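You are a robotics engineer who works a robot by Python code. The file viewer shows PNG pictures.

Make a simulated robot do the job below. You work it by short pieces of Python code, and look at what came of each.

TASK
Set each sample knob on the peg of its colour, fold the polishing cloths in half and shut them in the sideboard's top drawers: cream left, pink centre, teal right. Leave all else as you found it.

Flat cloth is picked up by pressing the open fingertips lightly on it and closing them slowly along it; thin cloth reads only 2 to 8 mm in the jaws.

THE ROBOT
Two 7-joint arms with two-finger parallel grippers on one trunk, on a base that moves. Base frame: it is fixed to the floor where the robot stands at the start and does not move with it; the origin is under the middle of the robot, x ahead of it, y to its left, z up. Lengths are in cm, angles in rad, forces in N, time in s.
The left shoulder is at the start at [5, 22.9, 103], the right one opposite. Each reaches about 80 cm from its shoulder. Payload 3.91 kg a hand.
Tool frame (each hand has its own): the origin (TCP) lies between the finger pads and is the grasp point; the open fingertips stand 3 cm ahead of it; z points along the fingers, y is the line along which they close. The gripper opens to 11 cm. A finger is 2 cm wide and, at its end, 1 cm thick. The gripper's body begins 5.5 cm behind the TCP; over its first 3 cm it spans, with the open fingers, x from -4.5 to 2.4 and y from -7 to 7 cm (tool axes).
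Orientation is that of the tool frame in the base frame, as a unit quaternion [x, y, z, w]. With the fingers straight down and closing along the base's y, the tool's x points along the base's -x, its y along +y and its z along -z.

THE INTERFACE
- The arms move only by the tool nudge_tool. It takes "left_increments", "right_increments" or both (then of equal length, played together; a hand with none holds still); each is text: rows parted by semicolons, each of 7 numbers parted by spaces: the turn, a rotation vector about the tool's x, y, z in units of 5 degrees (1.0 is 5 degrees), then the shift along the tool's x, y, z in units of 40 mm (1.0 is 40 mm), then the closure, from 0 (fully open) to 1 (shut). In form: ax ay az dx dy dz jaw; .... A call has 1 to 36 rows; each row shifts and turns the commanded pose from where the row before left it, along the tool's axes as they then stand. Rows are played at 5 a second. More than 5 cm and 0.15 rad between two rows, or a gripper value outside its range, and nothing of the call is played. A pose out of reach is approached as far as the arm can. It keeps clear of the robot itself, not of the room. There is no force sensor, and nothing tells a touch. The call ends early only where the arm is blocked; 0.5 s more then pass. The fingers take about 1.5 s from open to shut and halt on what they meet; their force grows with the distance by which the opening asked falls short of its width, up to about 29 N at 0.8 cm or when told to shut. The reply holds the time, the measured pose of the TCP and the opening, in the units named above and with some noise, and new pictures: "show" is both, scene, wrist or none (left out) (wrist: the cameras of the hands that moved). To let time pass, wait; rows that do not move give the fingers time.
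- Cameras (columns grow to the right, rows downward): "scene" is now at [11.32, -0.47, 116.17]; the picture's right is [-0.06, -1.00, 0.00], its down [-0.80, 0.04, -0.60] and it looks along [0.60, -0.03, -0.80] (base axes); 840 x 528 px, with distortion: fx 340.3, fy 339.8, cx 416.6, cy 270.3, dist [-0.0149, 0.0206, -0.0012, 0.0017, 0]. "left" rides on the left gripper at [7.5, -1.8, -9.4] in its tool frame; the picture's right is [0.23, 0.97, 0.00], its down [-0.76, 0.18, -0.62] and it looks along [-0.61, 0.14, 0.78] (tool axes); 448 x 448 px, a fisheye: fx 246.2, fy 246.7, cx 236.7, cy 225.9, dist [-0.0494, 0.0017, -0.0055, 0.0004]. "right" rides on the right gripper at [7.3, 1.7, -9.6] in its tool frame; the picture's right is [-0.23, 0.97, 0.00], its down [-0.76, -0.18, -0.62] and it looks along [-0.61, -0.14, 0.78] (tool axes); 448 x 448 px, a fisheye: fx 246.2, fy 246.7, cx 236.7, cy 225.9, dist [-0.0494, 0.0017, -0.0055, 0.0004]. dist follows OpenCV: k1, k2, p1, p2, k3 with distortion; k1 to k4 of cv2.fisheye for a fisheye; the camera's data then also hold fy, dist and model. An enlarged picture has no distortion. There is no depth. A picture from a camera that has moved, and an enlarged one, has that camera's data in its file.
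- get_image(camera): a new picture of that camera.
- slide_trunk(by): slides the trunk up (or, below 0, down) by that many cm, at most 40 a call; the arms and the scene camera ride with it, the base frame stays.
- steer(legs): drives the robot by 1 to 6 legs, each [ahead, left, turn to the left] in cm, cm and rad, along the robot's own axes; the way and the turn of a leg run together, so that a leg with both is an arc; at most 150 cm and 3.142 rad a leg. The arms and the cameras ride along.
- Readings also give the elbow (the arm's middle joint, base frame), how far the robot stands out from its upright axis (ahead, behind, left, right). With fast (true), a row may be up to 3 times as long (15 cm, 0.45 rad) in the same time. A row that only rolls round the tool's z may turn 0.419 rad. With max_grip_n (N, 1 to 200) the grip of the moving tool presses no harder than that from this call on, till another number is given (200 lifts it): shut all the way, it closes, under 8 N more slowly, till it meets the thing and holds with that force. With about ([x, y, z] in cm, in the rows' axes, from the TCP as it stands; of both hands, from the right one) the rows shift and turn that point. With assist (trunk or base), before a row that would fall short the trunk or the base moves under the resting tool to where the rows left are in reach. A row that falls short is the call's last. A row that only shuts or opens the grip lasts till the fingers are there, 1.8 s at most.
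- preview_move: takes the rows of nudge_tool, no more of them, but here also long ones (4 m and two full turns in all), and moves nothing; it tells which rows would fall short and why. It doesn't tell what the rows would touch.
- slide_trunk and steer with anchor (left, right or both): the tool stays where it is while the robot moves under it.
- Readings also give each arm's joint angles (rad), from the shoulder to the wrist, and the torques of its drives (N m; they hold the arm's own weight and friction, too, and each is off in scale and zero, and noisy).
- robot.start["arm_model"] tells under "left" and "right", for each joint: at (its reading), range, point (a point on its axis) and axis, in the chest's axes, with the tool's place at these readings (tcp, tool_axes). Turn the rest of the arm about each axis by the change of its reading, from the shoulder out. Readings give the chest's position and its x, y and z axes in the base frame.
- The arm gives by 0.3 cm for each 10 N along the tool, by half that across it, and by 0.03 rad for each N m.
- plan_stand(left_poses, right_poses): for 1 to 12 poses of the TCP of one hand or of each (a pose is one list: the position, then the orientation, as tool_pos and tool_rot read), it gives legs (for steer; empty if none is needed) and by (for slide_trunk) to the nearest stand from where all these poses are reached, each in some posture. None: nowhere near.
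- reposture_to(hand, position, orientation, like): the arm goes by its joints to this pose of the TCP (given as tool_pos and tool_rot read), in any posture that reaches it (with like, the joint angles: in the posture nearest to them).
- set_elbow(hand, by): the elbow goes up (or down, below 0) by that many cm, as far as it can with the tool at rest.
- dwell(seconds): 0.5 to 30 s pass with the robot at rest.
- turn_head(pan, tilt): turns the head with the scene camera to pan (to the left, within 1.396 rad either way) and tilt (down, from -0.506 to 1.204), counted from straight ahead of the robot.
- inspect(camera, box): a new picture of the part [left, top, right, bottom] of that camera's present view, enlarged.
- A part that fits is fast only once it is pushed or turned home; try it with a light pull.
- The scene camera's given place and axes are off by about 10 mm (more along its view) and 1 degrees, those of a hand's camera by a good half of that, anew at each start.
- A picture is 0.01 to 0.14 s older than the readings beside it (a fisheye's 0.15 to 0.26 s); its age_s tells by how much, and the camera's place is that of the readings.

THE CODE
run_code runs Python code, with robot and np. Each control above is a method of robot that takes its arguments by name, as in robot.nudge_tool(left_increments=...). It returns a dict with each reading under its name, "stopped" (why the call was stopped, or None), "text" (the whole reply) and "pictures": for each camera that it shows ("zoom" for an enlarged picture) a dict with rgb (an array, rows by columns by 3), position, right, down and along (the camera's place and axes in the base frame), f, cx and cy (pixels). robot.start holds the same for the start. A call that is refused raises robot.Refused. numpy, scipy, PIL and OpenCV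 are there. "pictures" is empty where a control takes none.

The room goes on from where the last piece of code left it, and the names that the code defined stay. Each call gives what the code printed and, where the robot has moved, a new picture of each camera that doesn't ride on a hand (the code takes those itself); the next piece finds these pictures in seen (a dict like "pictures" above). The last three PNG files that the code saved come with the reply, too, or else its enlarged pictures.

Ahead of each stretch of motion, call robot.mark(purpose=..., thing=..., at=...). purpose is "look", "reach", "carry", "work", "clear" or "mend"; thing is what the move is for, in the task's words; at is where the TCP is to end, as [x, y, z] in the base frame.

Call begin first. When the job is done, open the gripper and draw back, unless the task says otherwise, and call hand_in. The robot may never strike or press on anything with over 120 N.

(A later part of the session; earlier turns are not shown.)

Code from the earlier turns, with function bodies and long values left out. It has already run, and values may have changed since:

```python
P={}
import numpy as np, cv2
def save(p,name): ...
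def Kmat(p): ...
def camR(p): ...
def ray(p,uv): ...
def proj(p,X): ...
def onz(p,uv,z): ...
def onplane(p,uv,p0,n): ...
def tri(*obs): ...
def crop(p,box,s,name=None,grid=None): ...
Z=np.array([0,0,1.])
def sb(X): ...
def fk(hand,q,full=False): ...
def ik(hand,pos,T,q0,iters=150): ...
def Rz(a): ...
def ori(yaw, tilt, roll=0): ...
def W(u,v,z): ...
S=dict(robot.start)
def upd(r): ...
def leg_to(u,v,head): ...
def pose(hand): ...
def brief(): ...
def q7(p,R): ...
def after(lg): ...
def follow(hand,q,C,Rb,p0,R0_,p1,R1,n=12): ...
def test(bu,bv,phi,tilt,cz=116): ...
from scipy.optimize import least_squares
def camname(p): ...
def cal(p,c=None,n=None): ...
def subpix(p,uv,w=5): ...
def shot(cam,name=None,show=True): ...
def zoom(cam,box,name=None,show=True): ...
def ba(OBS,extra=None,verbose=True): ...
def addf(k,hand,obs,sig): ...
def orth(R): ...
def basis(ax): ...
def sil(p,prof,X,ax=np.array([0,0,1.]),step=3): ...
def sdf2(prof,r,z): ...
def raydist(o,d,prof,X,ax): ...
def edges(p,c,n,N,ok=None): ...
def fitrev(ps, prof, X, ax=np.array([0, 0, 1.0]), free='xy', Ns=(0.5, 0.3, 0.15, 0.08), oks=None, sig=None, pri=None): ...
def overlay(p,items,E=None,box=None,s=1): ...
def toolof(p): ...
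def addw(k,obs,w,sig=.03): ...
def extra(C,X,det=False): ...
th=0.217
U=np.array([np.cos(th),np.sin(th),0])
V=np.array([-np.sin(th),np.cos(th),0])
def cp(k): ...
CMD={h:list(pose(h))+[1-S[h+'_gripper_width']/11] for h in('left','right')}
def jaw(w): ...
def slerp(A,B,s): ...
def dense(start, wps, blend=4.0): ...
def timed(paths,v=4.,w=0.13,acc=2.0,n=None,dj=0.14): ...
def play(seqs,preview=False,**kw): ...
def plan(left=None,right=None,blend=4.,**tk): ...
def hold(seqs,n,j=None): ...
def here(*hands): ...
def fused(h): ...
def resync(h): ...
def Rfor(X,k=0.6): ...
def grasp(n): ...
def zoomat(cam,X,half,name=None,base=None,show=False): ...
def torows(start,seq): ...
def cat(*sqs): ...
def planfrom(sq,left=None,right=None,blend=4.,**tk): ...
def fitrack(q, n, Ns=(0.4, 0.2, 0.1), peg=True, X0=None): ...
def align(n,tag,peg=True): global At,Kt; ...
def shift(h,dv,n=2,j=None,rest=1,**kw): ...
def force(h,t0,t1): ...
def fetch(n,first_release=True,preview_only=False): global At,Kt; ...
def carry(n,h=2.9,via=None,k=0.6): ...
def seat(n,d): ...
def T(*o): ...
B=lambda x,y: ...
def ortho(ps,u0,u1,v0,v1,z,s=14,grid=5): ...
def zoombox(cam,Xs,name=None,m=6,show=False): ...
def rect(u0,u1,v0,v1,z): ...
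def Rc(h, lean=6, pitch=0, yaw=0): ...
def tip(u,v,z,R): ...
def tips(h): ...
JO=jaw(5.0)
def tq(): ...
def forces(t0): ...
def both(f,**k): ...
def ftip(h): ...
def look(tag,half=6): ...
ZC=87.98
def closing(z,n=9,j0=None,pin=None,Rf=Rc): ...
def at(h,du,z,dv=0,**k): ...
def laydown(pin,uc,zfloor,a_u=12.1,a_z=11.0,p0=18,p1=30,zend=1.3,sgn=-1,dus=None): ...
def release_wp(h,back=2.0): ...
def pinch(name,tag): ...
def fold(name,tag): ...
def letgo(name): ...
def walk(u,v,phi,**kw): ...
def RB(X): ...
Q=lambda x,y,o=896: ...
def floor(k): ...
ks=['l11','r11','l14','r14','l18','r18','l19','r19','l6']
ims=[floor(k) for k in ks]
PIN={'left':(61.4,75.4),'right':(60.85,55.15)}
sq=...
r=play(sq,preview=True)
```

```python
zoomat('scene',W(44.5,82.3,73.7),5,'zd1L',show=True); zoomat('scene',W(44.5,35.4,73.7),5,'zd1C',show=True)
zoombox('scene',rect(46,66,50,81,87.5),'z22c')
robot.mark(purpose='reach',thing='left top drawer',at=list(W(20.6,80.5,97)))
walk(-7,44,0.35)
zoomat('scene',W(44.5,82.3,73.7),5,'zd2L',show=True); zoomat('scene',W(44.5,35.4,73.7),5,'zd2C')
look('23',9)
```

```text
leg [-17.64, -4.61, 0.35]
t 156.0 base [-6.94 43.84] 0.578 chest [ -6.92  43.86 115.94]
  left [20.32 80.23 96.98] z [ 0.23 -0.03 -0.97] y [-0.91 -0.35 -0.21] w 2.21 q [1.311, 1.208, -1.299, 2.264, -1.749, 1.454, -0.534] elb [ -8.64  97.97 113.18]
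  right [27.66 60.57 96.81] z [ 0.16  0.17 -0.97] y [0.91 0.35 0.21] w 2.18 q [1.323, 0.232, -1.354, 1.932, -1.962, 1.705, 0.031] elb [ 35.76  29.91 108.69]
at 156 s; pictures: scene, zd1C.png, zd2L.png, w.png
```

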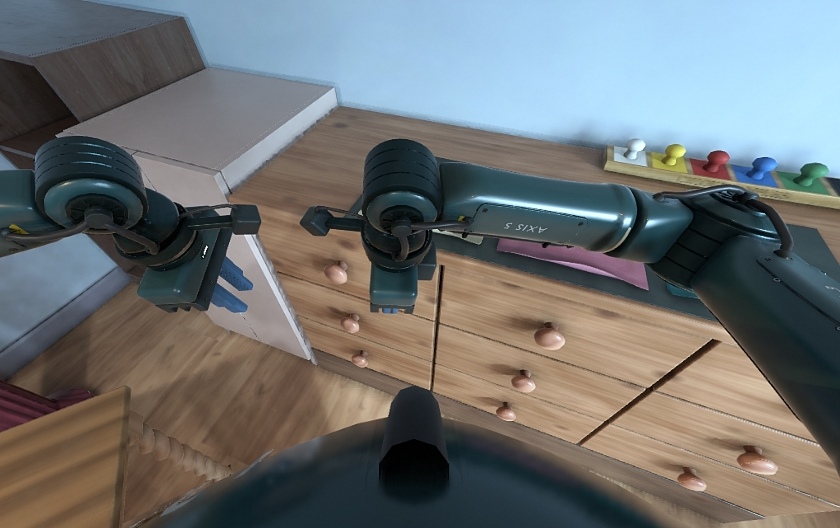

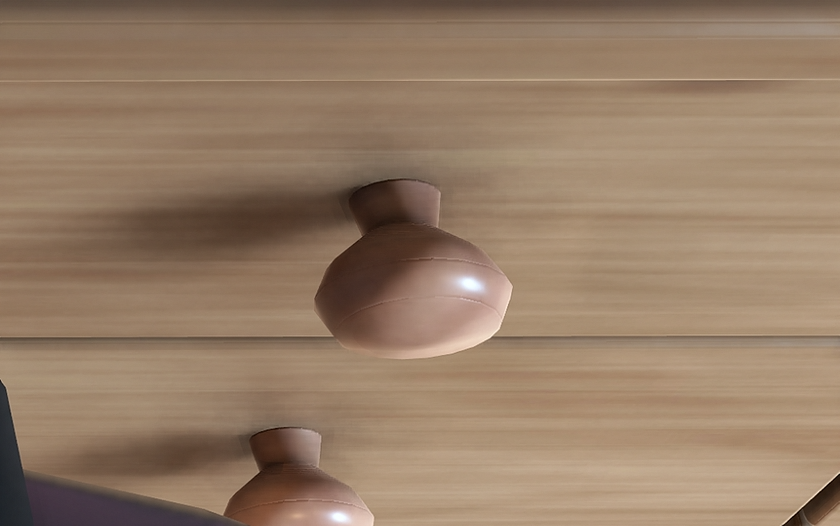

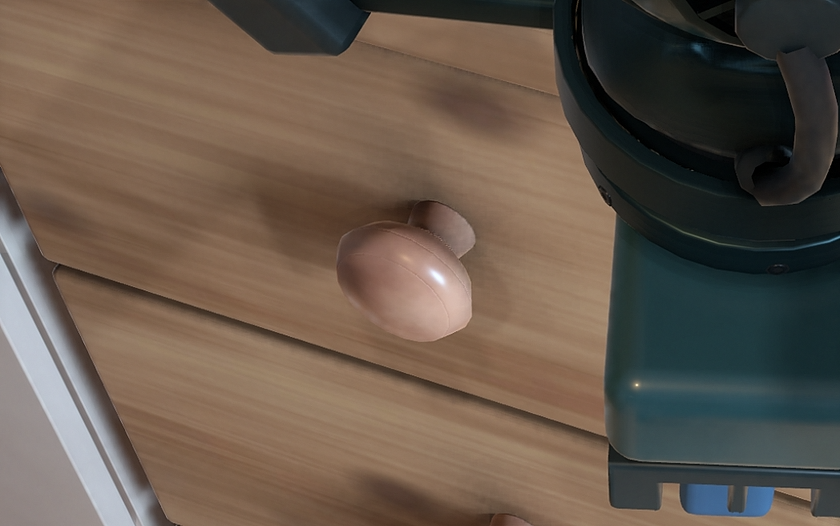

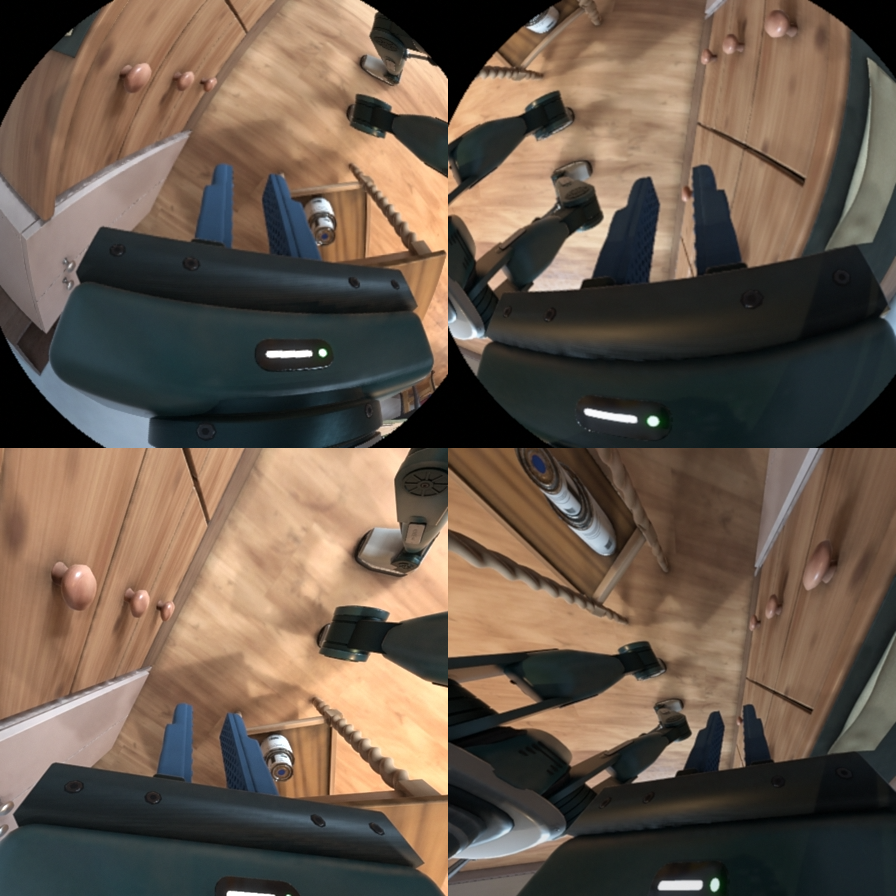

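```python
zl=zoomat('left',W(44.5,82.3,73.7),4.5,'zd2l'); zr=zoomat('right',W(44.5,82.3,73.7),4.5,'zd2r')
c1,c2=cal(P['zd1C']),cal(P['zd2C'])
save(np.vstack([np.hstack([P['zd1L']['rgb'][40:488,196:644],P['zd2C']['rgb'][40:488,196:644]]),np.hstack([zl['rgb'],zr['rgb']])]),'a.png')
DP=np.array([(0,0),(1.3,0),(0.95,1.9),(1.2,2.2),(2.45,3.4),(2.45,4.3),(1.8,5.0),(0.8,5.35),(0,5.4)])
DK={'L':W(47.6,82.3,73.7),'C':W(47.6,35.4,73.7)}
vs={'L':['zd1L','zd2L','zd2l','zd2r'],'C':['zd1C','zd2C']}
for N in (.8,.5,.3,.2,.12,.08):
    D=[];ps=[];Xs=[]
    for k in DK:
        pk=[cal(P[n]) for n in vs[k]]
        DK[k],_,m,E=fitrev(pk,DP,DK[k],-U,free='xyz',Ns=(N,))
        for p in pk:
            X,_,m,E=fitrev([p],DP,DK[k],-U,free='xyz',Ns=(N,),pri=[.05,.05,.05,1,1]); D.append(ray(p,E[0])); ps.append(p); Xs.append(X)
    def unp(y): pr=DP.copy(); pr[1,0]=y[0]; pr[2:8]=y[1:13].reshape(6,2); pr[8,1]=y[13]; return pr
    y0=np.r_[DP[1,0],DP[2:8].ravel(),DP[8,1],0]
    def res(y): return np.concatenate([raydist(p['position'],d,unp(y),X+U*y[14],-U) for p,d,X in zip(ps,D,Xs)]+[(y-y0)*0.1])
    s=least_squares(res,y0,loss='cauchy',f_scale=max(.03,N/4),jac=lambda y:np.stack([(res(y+e*3e-3)-res(y))/3e-3 for e in np.eye(len(y))],1),max_nfev=6)
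    DP=unp(s.x); DK={k:x+U*s.x[14] for k,x in DK.items()}; Xs=[X+U*s.x[14] for X in Xs]
print(DP.round(2).tolist(),np.median(abs(s.fun))); print([sb(X) for X in Xs])
ims=[]
for p,X in zip(ps,Xs):
    c=proj(p,X-2.7*U).astype(int); c=np.clip(c,140,np.array(p['rgb'].shape[1::-1])-140); ims.append(overlay(p,[(DP,X,-U)],box=(c[0]-140,c[1]-140,c[0]+140,c[1]+140)))
save(np.vstack([np.hstack(ims[:3]),np.hstack(ims[3:])]),'b.png')
```

```text
[[0.0, 0.0], [1.37, 0.0], [-0.04, 11.58], [1.88, 1.44], [2.91, 3.07], [2.4, 4.04], [1.7, 4.09], [0.27, 4.08], [0.0, 5.84]] 0.0063497572159915
[array([47.03, 83.01, 72.77]), array([47.04, 83.  , 72.82]), array([47.01, 83.02, 72.77]), array([47.01, 82.9 , 72.77]), array([46.92, 35.6 , 72.97]), array([46.92, 35.62, 72.97])]
at 156 s; pictures: a.png, b.png
```

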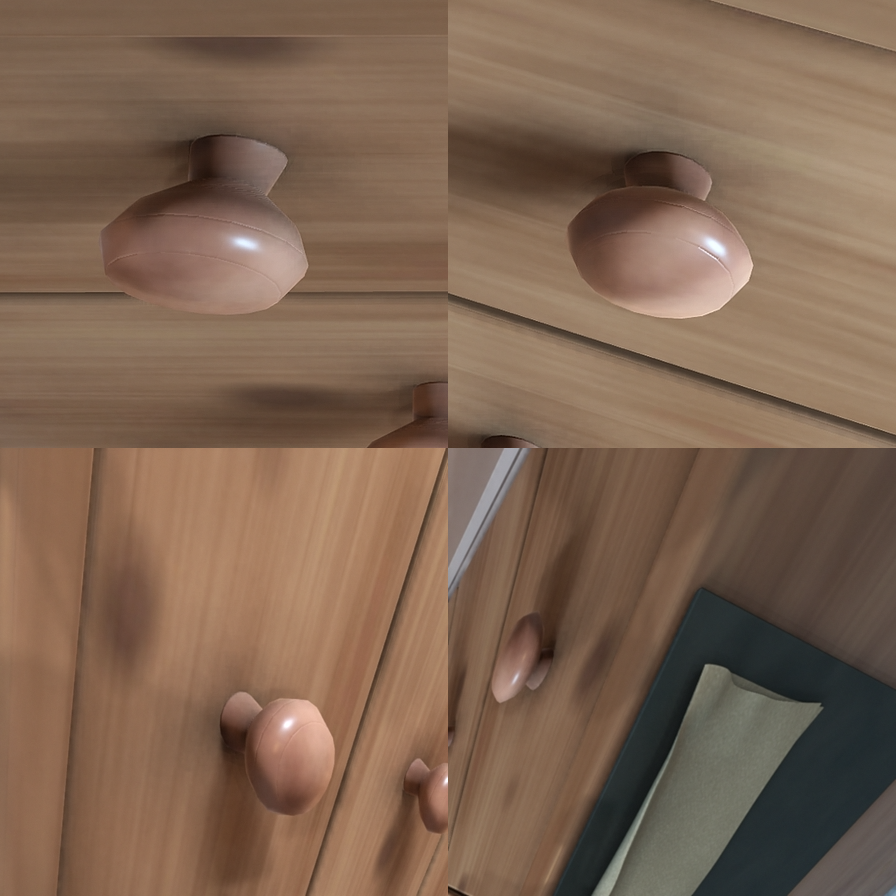

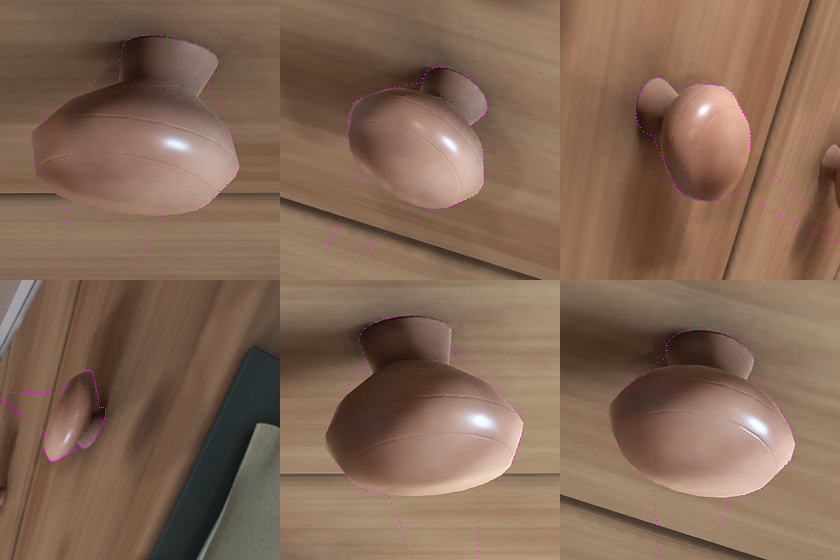

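```python
DP=np.array([(0,0),(1.37,0),(1.05,1.5),(2.3,2.35),(2.9,3.07),(2.4,4.0),(1.2,4.45),(0,4.55)])
HK={'L':W(43.95,83.0,72.9),'C':W(43.9,35.6,73.0),'R':W(43.9,-11.7,73.0)}
RD=ori(th,np.radians(50)); JD=jaw(8.5)
def dgrasp(k,R=RD): return HK[k]-1.0*R[:,2]
g=dgrasp('L'); pre=g-5*RD[:,2]
sq=hold(plan(left=[(pre-2*RD[:,2]+2*Z,RD,JD,4),(pre,RD,JD)],v=3.6,acc=2.5),2)
r=play(sq,preview=True)
play(planfrom(sq,left=[(g,RD,JD,0),(g-28*U,RD,1.)],v=4),preview=True)
if 'every row' in r['text']:
    robot.mark(purpose='reach',thing='left top drawer',at=list(g)); play(sq); brief()
    b=shot('left','l24',0); z=zoomat('left',HK['L'],5,'zl24',b); q=cal(z)
    X,_,m,E=fitrev([q],DP,HK['L']+3.07*U,-U,free='xyz',Ns=(.4,.25,.12)); print(sb(X-3.07*U),m)
    save(np.hstack([b['rgb'],overlay(q,[(DP,X,-U)])]),'a.png')
```

```text
21 rows: every row is in reach
32 rows: every row is in reach
left rows 21 at [39.32 83.04 76.63] err [-0.03  0.04 -0.13] rot err [ 0.1   0.16 -0.11] w 8.48 q [0.939, 0.792, -1.539, 1.511, -2.854, 0.461, -2.061]
t 160.2 base [-6.99 43.81] 0.579 chest [ -6.96  43.84 115.94]
  left [39.32 83.04 76.63] z [ 0.76 -0.   -0.64] y [0. 1. 0.] w 8.48 q [0.939, 0.792, -1.539, 1.511, -2.854, 0.461, -2.061] elb [ -0.45  93.1  102.42]
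  right [27.61 60.54 96.79] z [ 0.16  0.17 -0.97] y [0.91 0.35 0.21] w 2.18 q [1.323, 0.232, -1.354, 1.932, -1.962, 1.705, 0.031] elb [ 35.46  30.   108.57]
[44.18 82.74 73.03] 0.013047406530546717
at 160 s; pictures: scene, a.png
```

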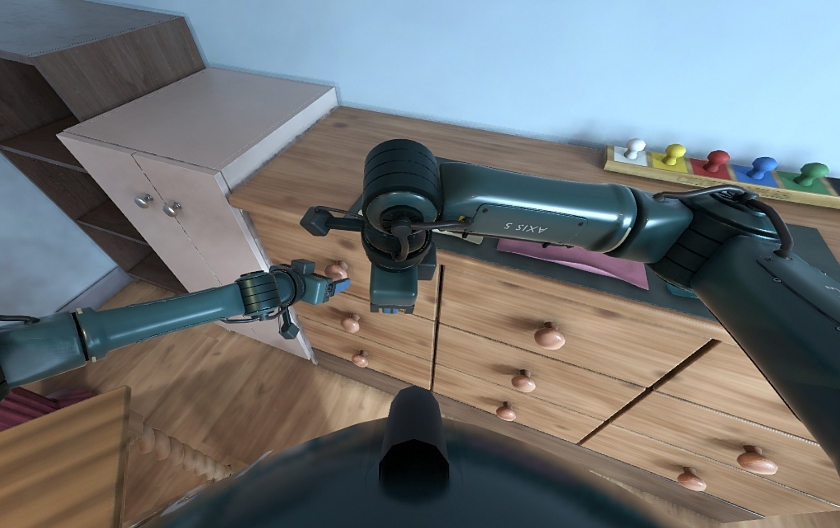

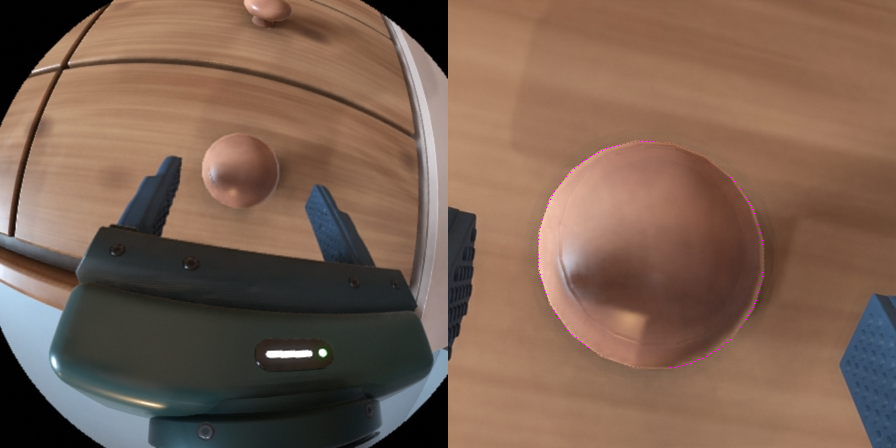

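```python
HK['L']=W(44.1,82.8,73.05); g=dgrasp('L')
sq=hold(plan(left=[(g,RD,JD)],v=2.2,acc=1.5),1); sq=hold(sq,1,1.0); sq=hold(sq,1)
play(sq); t0=tq()
robot.mark(purpose='work',thing='left top drawer',at=list(g-27*U))
if S['left_gripper_width']>4.5:
    play(plan(left=[(g-5*U,RD,1.)],v=1.5,acc=1.5)); print(forces(t0)['left'])
shot('left','l25');
```

```text
left rows 7 at [43.34 82.73 73.7 ] err [ 0.   -0.07  0.01] rot err [ 0.1   0.16 -0.11] w 5.77 q [0.881, 0.625, -1.45, 1.25, -2.759, 0.379, -2.234]
left rows 5 at [38.36 82.67 73.58] err [ 0.02 -0.13 -0.11] rot err [ 0.2   0.15 -0.06] w 5.73 q [0.684, 0.74, -1.243, 1.459, -2.84, 0.459, -2.3]
[-16.04  -0.44   7.46]
at 164 s; pictures: scene, l25.png
```

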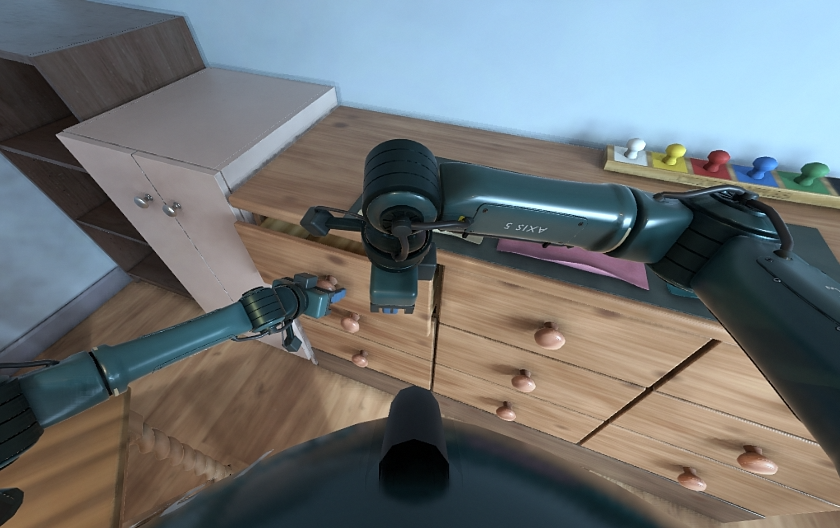

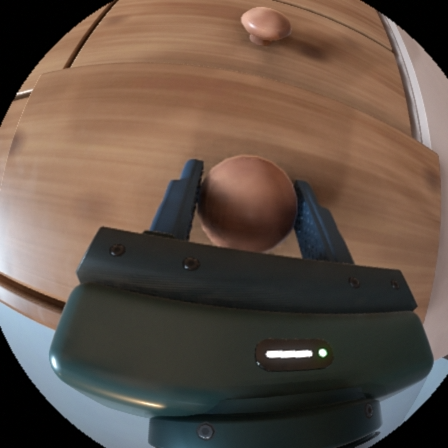

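```python
sq=hold(plan(left=[(g-22*U,RD,1.)],v=2.4,acc=2),1); r=play(sq,preview=True)
if 'every row' in r['text']:
    play(sq); brief(); look('26',9)
    zoombox('scene',np.vstack([rect(22,47,58,107,84),rect(25,47,58,107,63)]),'z26',show=True)
```

```text
11 rows: every row is in reach
left rows 11 at [21.41 82.68 73.67] err [ 0.08 -0.12 -0.02] rot err [ 0.02 -0.14  0.  ] w 5.73 q [-0.234, 0.859, -0.428, 1.93, -2.864, 0.468, -2.688]
t 166.3 base [-6.99 43.81] 0.579 chest [ -6.96  43.84 115.93]
  left [21.41 82.68 73.67] z [ 0.77  0.   -0.64] y [-0.  1.  0.] w 5.73 q [-0.234, 0.859, -0.428, 1.93, -2.864, 0.468, -2.688] elb [-21.31  87.62  95.5 ]
  right [27.61 60.53 96.84] z [ 0.16  0.17 -0.97] y [0.91 0.35 0.21] w 2.18 q [1.323, 0.232, -1.354, 1.932, -1.962, 1.705, 0.031] elb [ 35.56  30.   108.66]
at 166 s; pictures: scene, w.png, z26.png
```

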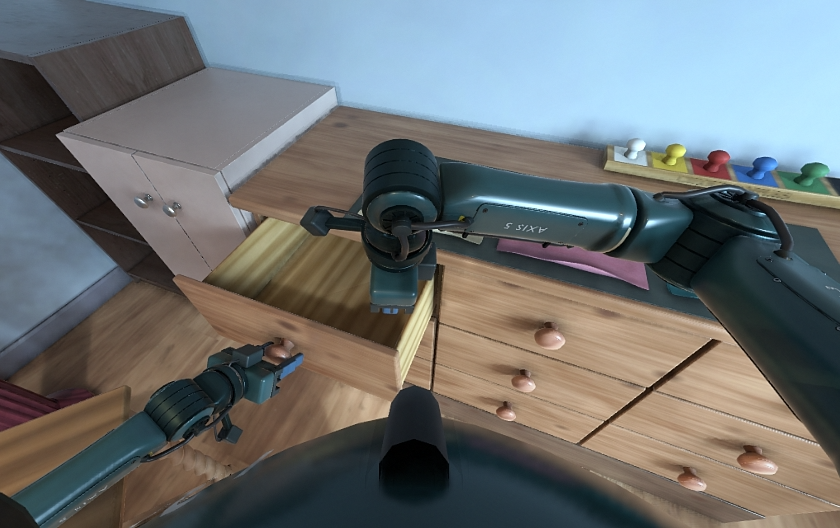

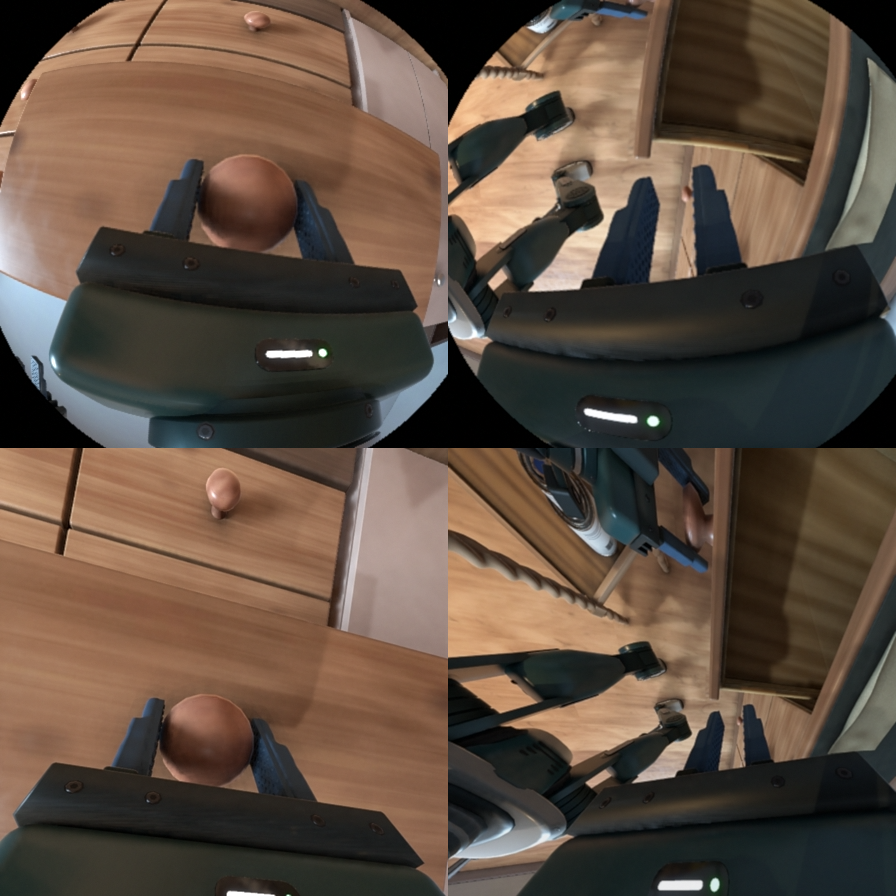

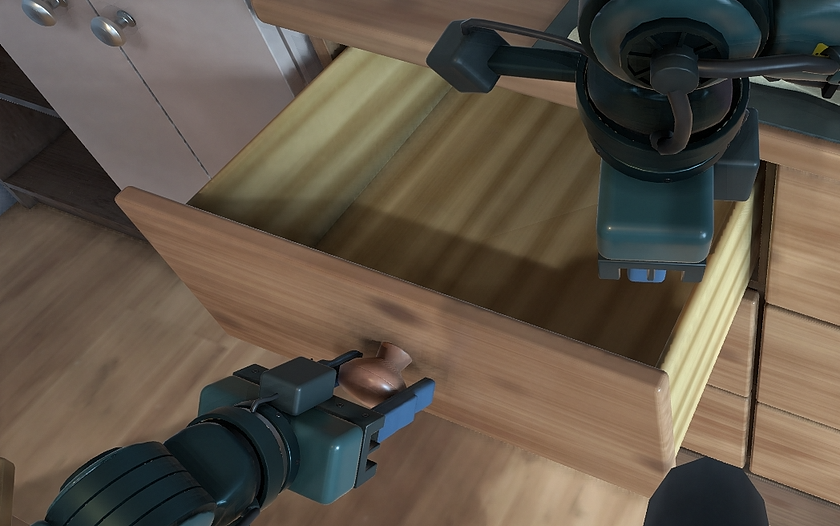

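```python
q=cal(P['z26']); qr=cal(P['zr26'])
print('front face',sb(onplane(q,[(114,200),(657,386),(222,337),(662,500)],25*U,U)))
print('front top right (tri)',T((q,(657,384)),(qr,(710-448,697-448))),T((q,(668,374)),(qr,(719-448,699-448))))
z=zoom('right',[170,0,390,190],'zr26b',0); qb=cal(z)
save(cv2.resize(z['rgb'],None,fx=2,fy=2),'a.png')
for vv in (102.5,103.3,104): print(vv,'left wall foot',sb(onplane(q,[(313,247),(452,88)],vv*V,V)),'top',sb(onplane(q,[(192,206),(348,48)],vv*V,V)))
for uu in (26.8,27.5,28.2): print(uu,'inner corner',sb(onplane(qr,[(725-448,672-448),(736-448,470-448)],uu*U,U)))
```

```text
front face [[ 25.   105.31  82.52]
 [ 25.    59.74  83.46]
 [ 25.   106.9   60.97]
 [ 25.    60.41  63.  ]]
front top right (tri) (array([25.7 , 60.05, 82.29]), [0.05, 0.05]) (array([27.18, 59.77, 81.42]), [0.23, 0.23])
102.5 left wall foot [[ 35.18 102.5   64.83]
 [ 60.48 102.5   64.52]] top [[ 28.14 102.5   79.4 ]
 [ 48.75 102.5   79.85]]
103.3 left wall foot [[ 35.65 103.3   63.86]
 [ 61.32 103.3   63.54]] top [[ 28.51 103.3   78.64]
 [ 49.42 103.3   79.09]]
104 left wall foot [[ 36.06 104.    63.  ]
 [ 62.05 104.    62.68]] top [[ 28.82 104.    77.97]
 [ 50.   104.    78.43]]
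26.8 inner corner [[26.8  64.9  94.01]
 [26.8  76.26 90.85]]
27.5 inner corner [[27.5  64.48 86.96]
 [27.5  82.24 82.03]]
28.2 inner corner [[28.2  64.07 79.92]
 [28.2  88.21 73.21]]
at 166 s; pictures: a.png
```

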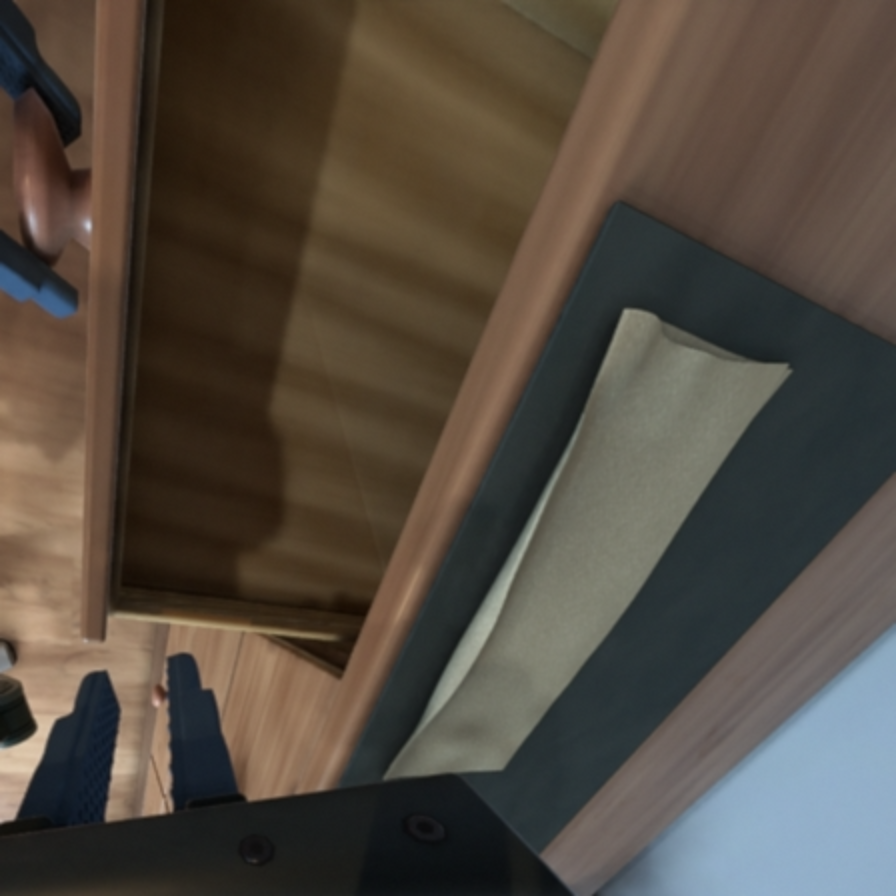

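```python
H=lambda x,y:np.array([x,y])/2.
def planeof(p,a,b):
    n=np.cross(ray(p,a),ray(p,b)); return n/np.linalg.norm(n),np.array(p['position'])
def lineU(*pl):
    A=np.array([[n@V,n@Z] for n,o in pl]); b=np.array([n@o-(n@U)*45 for n,o in pl]); return np.linalg.lstsq(A,b,rcond=None)[0]
print('left wall foot (v,z)',lineU(planeof(q,(313,247),(452,88)),planeof(qb,H(500,2),H(590,62))))
for zz in (63.5,64.5,79,82.5): print(zz,sb(onz(qb,[H(121,588),H(366,616),H(157,100),H(113,610),H(355,640),H(104,640),H(84,637),H(141,100)],zz)))
print('right wall top',lineU(planeof(q,(660,368),(735,205)),planeof(qb,H(118,597),H(362,622))))
print('top edge',sb(onz(qb,[H(620,5),H(345,675)],85.0)), sb(onz(qb,[H(620,5),H(345,675)],86)))
print('gap between rows',sb(onplane(q,[(764,303),(838,325)],47*U,U)))
```

```text
left wall foot (v,z) [106.82  59.47]
63.5 [[29.95 61.35 63.5 ]
 [63.24 61.74 63.5 ]
 [29.72 93.26 63.5 ]
 [29.22 58.86 63.5 ]
 [63.05 58.49 63.5 ]
 [28.4  55.27 63.5 ]
 [25.99 55.41 63.5 ]
 [28.6  92.98 63.5 ]]
64.5 [[29.85 61.45 64.5 ]
 [62.37 61.83 64.5 ]
 [29.62 92.62 64.5 ]
 [29.14 59.02 64.5 ]
 [62.18 58.65 64.5 ]
 [28.33 55.51 64.5 ]
 [25.98 55.65 64.5 ]
 [28.53 92.35 64.5 ]]
79 [[28.37 62.89 79.  ]
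 [49.67 63.14 79.  ]
 [28.22 83.32 79.  ]
 [27.9  61.3  79.  ]
 [49.56 61.06 79.  ]
 [27.37 59.   79.  ]
 [25.84 59.09 79.  ]
 [27.51 83.14 79.  ]]
82.5 [[28.01 63.24 82.5 ]
 [46.61 63.45 82.5 ]
 [27.88 81.07 82.5 ]
 [27.6  61.85 82.5 ]
 [46.51 61.64 82.5 ]
 [27.14 59.84 82.5 ]
 [25.8  59.92 82.5 ]
 [27.26 80.91 82.5 ]]
right wall top [62.11 75.51]
top edge [[44.59 85.74 85.  ]
 [44.69 59.52 85.  ]] [[43.71 84.8  86.  ]
 [43.8  59.8  86.  ]]
gap between rows [[47.   58.78 61.4 ]
 [47.   51.22 61.65]]
at 166 s; pictures: none, as the robot has not moved
```

```python
play(plan(left=[(g-29*U,RD,1.)],v=3),preview=True)
for D_ in (25.5,29):
    t0=tq(); play(plan(left=[(g-D_*U,RD,1.)],v=1.2,acc=1)); e=sb(pose('left')[0]-CMD['left'][0]); print(forces(t0)['left'])
    if e[0]>0.35 or S['left_gripper_width']<5.3: break
brief(); look('27',9)
# check of the hand's outline against the picture
z=zoomat('scene',pose('right')[0]+12*Z,16,'zhand'); p,R=fused('right'); im=z['rgb'].copy(); q=cal(z)
def boxe(lo,hi):
    c=np.array([[x,y,z] for x in(lo[0],hi[0]) for y in(lo[1],hi[1]) for z in(lo[2],hi[2])]); return [(c[i],c[j]) for i in range(8) for j in range(i) if bin(i^j).count('1')==1]
for a,b in boxe((-4.5,-7,-11.5),(2.4,7,-5.5)):
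    u=proj(q,[p+R@a,p+R@b]).astype(int); cv2.line(im,tuple(u[0]),tuple(u[1]),(255,0,255),1)
for zz,rr in ((-12,4.3),(-14,4.3),(-19,4.5)):
    u=proj(q,[p+R@np.array([rr*np.cos(t),rr*np.sin(t),zz]) for t in np.linspace(0,6.3,40)]).astype(np.int32); cv2.polylines(im,[u],1,(0,255,255),1)
save(im,'a.png')
```

```text
5 rows: every row is in reach
left rows 4 at [17.8  82.64 73.56] err [-0.03 -0.16 -0.13] rot err [ 0.02 -0.14  0.  ] w 5.73 q [-0.415, 0.866, -0.302, 1.991, -2.859, 0.419, -2.733]
[-5.31  0.21  1.44]
left rows 4 at [14.4  82.71 73.7 ] err [ 0.06 -0.09  0.01] rot err [-0.1  -0.23 -0.05] w 5.73 q [-0.581, 0.88, -0.201, 2.037, -2.882, 0.354, -2.731]
[-0.16  0.78 -0.12]
t 168.6 base [-6.99 43.81] 0.579 chest [ -6.96  43.82 115.91]
  left [14.4  82.71 73.7 ] z [ 0.77 -0.   -0.64] y [ 0.  1. -0.] w 5.73 q [-0.581, 0.88, -0.201, 2.037, -2.882, 0.354, -2.731] elb [-27.59  85.8   97.9 ]
  right [27.61 60.52 96.85] z [ 0.16  0.17 -0.97] y [0.91 0.35 0.21] w 2.18 q [1.323, 0.232, -1.354, 1.932, -1.962, 1.705, 0.031] elb [ 35.56  30.   108.66]
at 169 s; pictures: scene, w.png, a.png
```

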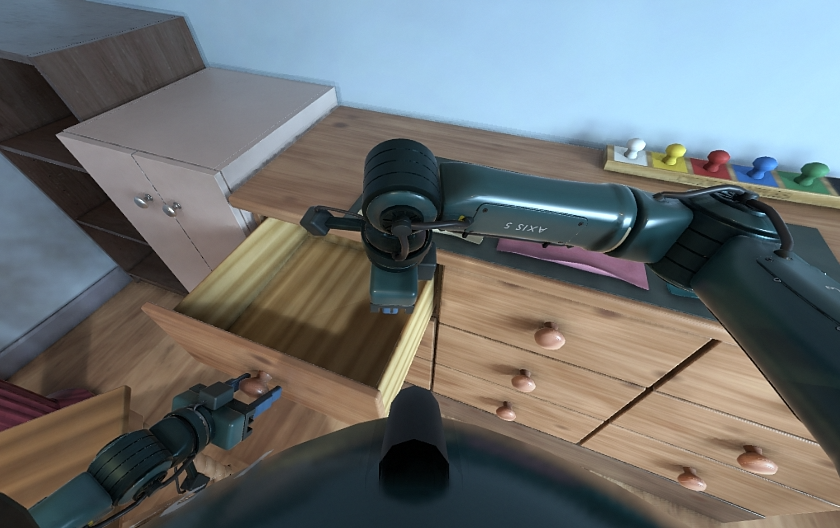

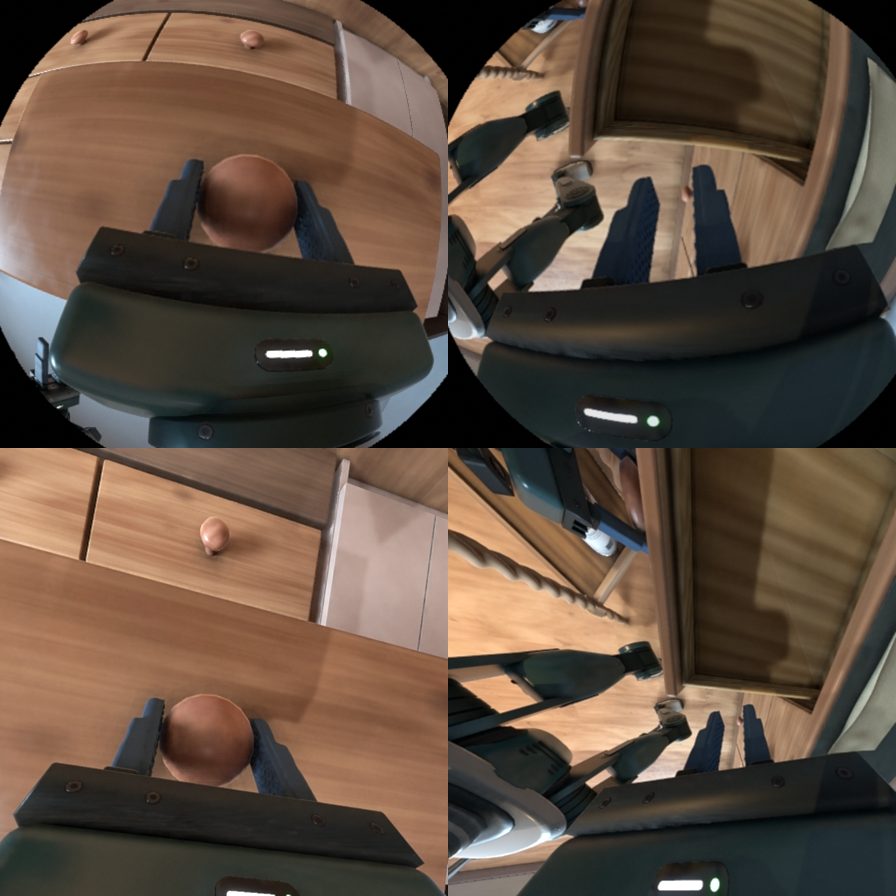

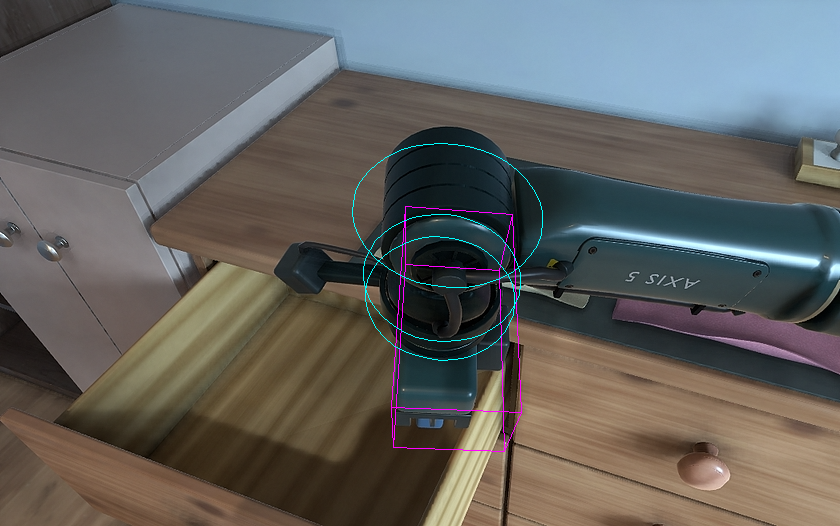

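```python
qr=cal(P['zr27'])
for zz in (64.2,79,82.5): print(zz,sb(onz(qr,[(697-448,674-448),(695-448,460-448),(682-448,684-448),(679-448,460-448),(668-448,695-448)],zz)))
PT2=10
def R2(h): return Rc(h,pitch=PT2)
J2=jaw(3.2)
PIN={'left':(48.5,75.2),'right':(48.7,54.9)}   # crease
p0=CMD['left'][0]; back=p0-4.5*RD[:,2]
a=plan(left=[(p0,RD,JD)],n=2); a={'left':[(p0,RD,JD)]*2}
Lend=tip(PIN['left'][0]+.3,PIN['left'][1],ZC+2.2,R2('left'))
wl=[(back+0.5*Z,RD,JD,2.5),(W(12,82,90),slerp(RD,R2('left'),.2),jaw(7),8),(W(40,76.5,97),R2('left'),J2,6),(Lend,R2('left'),J2)]
L=planfrom(a,left=wl,v=3.8,acc=2.5)['left']
Rr=plan(right=[(W(43,55.5,96.5),R2('right'),J2,5),(tip(PIN['right'][0]+.3,PIN['right'][1],ZC+2.2,R2('right')),R2('right'),J2)],n=13,acc=3)['right']
sq=hold({'left':L,'right':[tuple(CMD['right'])]*(len(L)-len(Rr))+Rr},2)
r=play(sq,preview=True)
```

```text
64.2 [[22.16 61.7  64.2 ]
 [22.19 93.49 64.2 ]
 [18.12 58.66 64.2 ]
 [19.72 92.84 64.2 ]
 [14.18 55.27 64.2 ]]
79 [[23.34 63.06 79.  ]
 [23.36 83.75 79.  ]
 [20.71 61.09 79.  ]
 [21.75 83.33 79.  ]
 [18.15 58.88 79.  ]]
82.5 [[23.62 63.39 82.5 ]
 [23.64 81.45 82.5 ]
 [21.32 61.66 82.5 ]
 [22.23 81.09 82.5 ]
 [19.09 59.73 82.5 ]]
24 rows: left hand would fall short: row 8, 9, 10 (row 8: joint 4 at its end (1 is at the shoulder); short by 2.1 cm and 0.087 rad; another posture of the arm reaches the last pose; with assist the robot looks for a place from which the rows are in reach)
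at 169 s; pictures: scene
```

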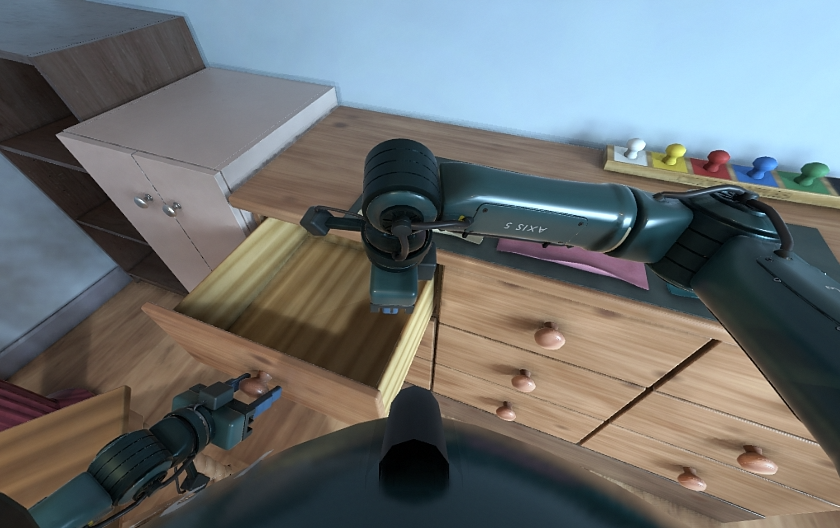

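```python
wl=[(back+0.5*Z,RD,JD,2.5),(W(13,85,89),ori(th+0.3,np.radians(20)),jaw(7),7),(W(40,76.5,97),R2('left'),J2,6),(Lend,R2('left'),J2)]
L=planfrom(a,left=wl,v=3.8,acc=2.5)['left']
sq=hold({'left':L,'right':[tuple(CMD['right'])]*(len(L)-len(Rr))+Rr},2)
r=play(sq,preview=True)
print(np.array([np.r_[sb(p+3*R[:,2]),j] for p,R,j in L]))
if 'every row' in r['text']:
    robot.mark(purpose='clear',thing='left top drawer',at=list(back)); play({h:s[:2] for h,s in sq.items()})
    robot.mark(purpose='reach',thing='cream polishing cloth',at=list(Lend)); play({h:s[2:] for h,s in sq.items()}); brief(); look('28',4.5)
    zoombox('scene',rect(45,63,51,80,87.5),'z28',show=True)
```

```text
24 rows: every row is in reach
[[16.63 82.8  71.76  0.23]
 [16.63 82.8  71.76  0.23]
 [16.1  82.8  72.29  0.23]
 [14.51 82.81 73.88  0.23]
 [13.38 83.25 76.94  0.25]
 [13.55 83.8  79.27  0.28]
 [13.78 84.32 81.6   0.31]
 [14.49 84.56 83.77  0.34]
 [15.86 84.44 85.63  0.38]
 [17.82 83.96 87.05  0.41]
 [20.23 83.2  88.02  0.45]
 [22.81 82.32 88.79  0.48]
 [25.4  81.43 89.55  0.51]
 [27.99 80.54 90.32  0.55]
 [30.59 79.64 91.09  0.58]
 [33.19 78.73 91.87  0.61]
 [35.83 77.82 92.64  0.65]
 [39.03 76.84 93.15  0.68]
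 [42.66 76.   92.83  0.71]
 [46.1  75.52 91.45  0.71]
 [48.13 75.28 90.5   0.71]
 [48.8  75.2  90.18  0.71]]
left rows 2 at [14.23 82.81 73.58] err [-0.1   0.01 -0.11] rot err [-0.1  -0.23 -0.05] w 8.47 q [-0.586, 0.881, -0.197, 2.037, -2.88, 0.351, -2.731]
right rows 2 at [27.58 60.52 96.86] err [-0.02  0.    0.04] rot err [ 0.09 -0.1   0.02] w 2.18 q [1.323, 0.232, -1.354, 1.932, -1.962, 1.705, 0.031]
left rows 22 at [48.02 75.53 93.08] err [-0.26  0.02 -0.04] rot err [ 0.15 -0.16 -0.05] w 3.14 q [1.225, 0.195, -0.934, 0.929, -2.124, 1.587, -1.384]
right rows 22 at [48.49 54.61 93.08] err [ 0.01  0.02 -0.04] rot err [ 0.1  -0.14 -0.06] w 3.22 q [1.306, 0.421, -1.309, 1.433, -1.977, 1.538, -0.255]
t 174.9 base [-6.99 43.81] 0.579 chest [ -6.99  43.83 115.96]
  left [48.02 75.53 93.08] z [ 0.18 -0.1  -0.98] y [-0.98  0.   -0.18] w 3.14 q [1.225, 0.195, -0.934, 0.929, -2.124, 1.587, -1.384] elb [ 15.23  81.26 106.82]
  right [48.49 54.61 93.08] z [ 0.18  0.11 -0.98] y [ 0.98 -0.    0.18] w 3.22 q [1.306, 0.421, -1.309, 1.433, -1.977, 1.538, -0.255] elb [ 36.09  23.98 108.86]
at 175 s; pictures: scene, w.png, z28.png
```

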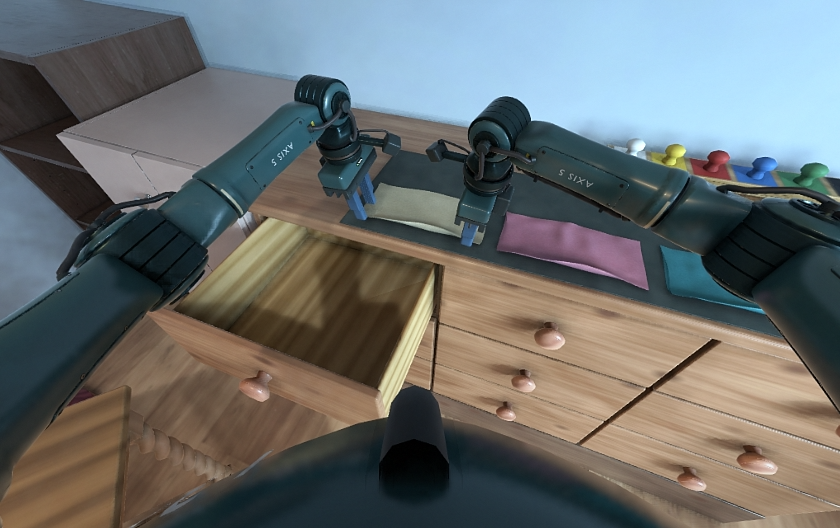

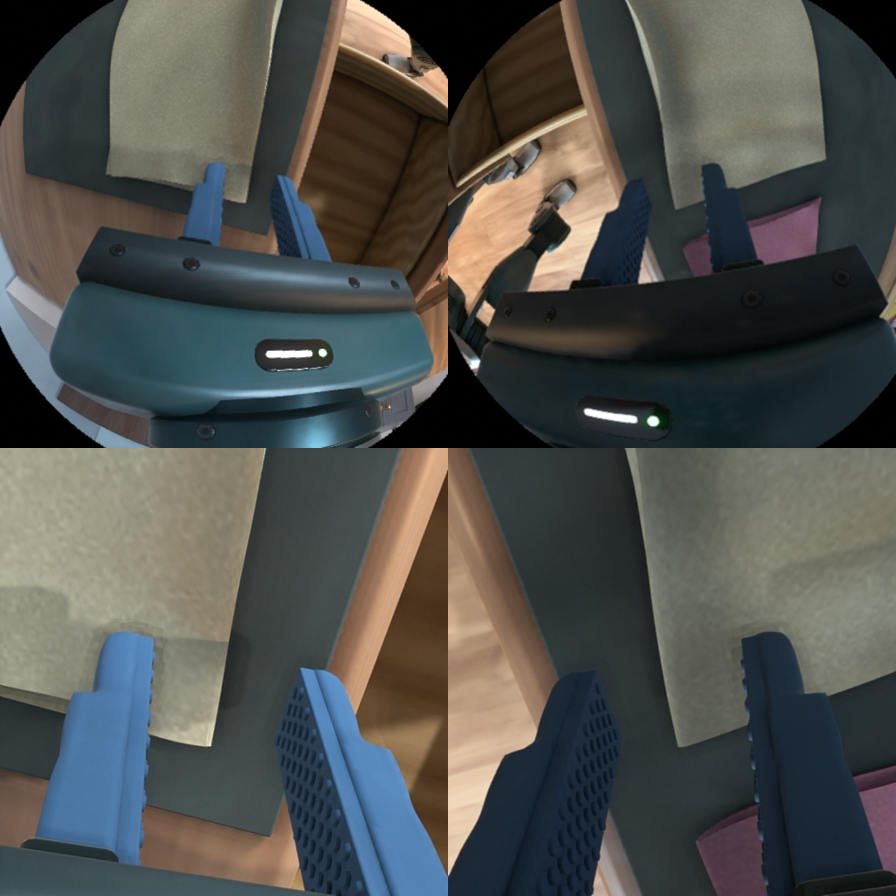

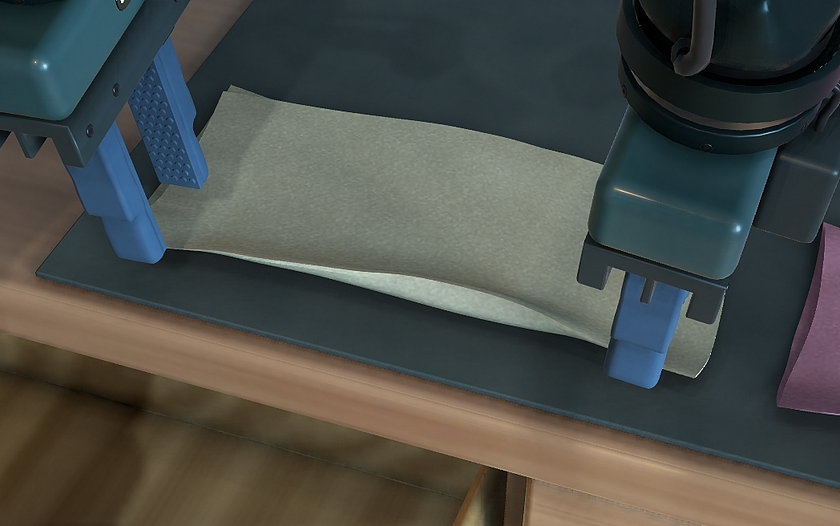

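```python
zl,zr,z28=cal(P['zl28']),cal(P['zr28']),cal(P['z28'])
print('right end',T((zr,(678-448,746-448)),(z28,(697,377))),'left end',T((zl,(211,746-448)),(cal(P['zl22']),(210,720-448))))
for zz in (87.8,88.4): print(zz,sb(onz(zl,[(211,298),(226,190),(238,120)],zz)),sb(onz(zr,[(230,298),(213,200),(203,130)],zz)))
print('mat corner',sb(onz(zl,(271,836-448),87.58)))
a=zoom('left',[330,50,448,200],'zl28d',0); b=zoom('right',[0,20,130,170],'zr28d',0)
save(cv2.resize(np.hstack([a['rgb'],b['rgb']]),None,fx=1.5,fy=1.5),'a.png')
zoombox('scene',np.vstack([rect(18,47,58,107,84),rect(25,47,58,107,63)]),'z28d',show=True);
```

```text
right end (array([48.43, 52.74, 88.65]), [0.02, 0.02]) left end (array([48.23, 77.35, 88.45]), [0.03, 0.03])
87.8 [[48.26 77.68 87.8 ]
 [48.59 74.69 87.8 ]
 [48.73 73.   87.8 ]] [[48.43 52.28 87.8 ]
 [48.71 55.18 87.8 ]
 [48.93 56.93 87.8 ]]
88.4 [[48.26 77.39 88.4 ]
 [48.58 74.51 88.4 ]
 [48.71 72.88 88.4 ]] [[48.43 52.59 88.4 ]
 [48.7  55.37 88.4 ]
 [48.91 57.05 88.4 ]]
mat corner [45.87 80.12 87.58]
at 175 s; pictures: a.png, z28d.png
```

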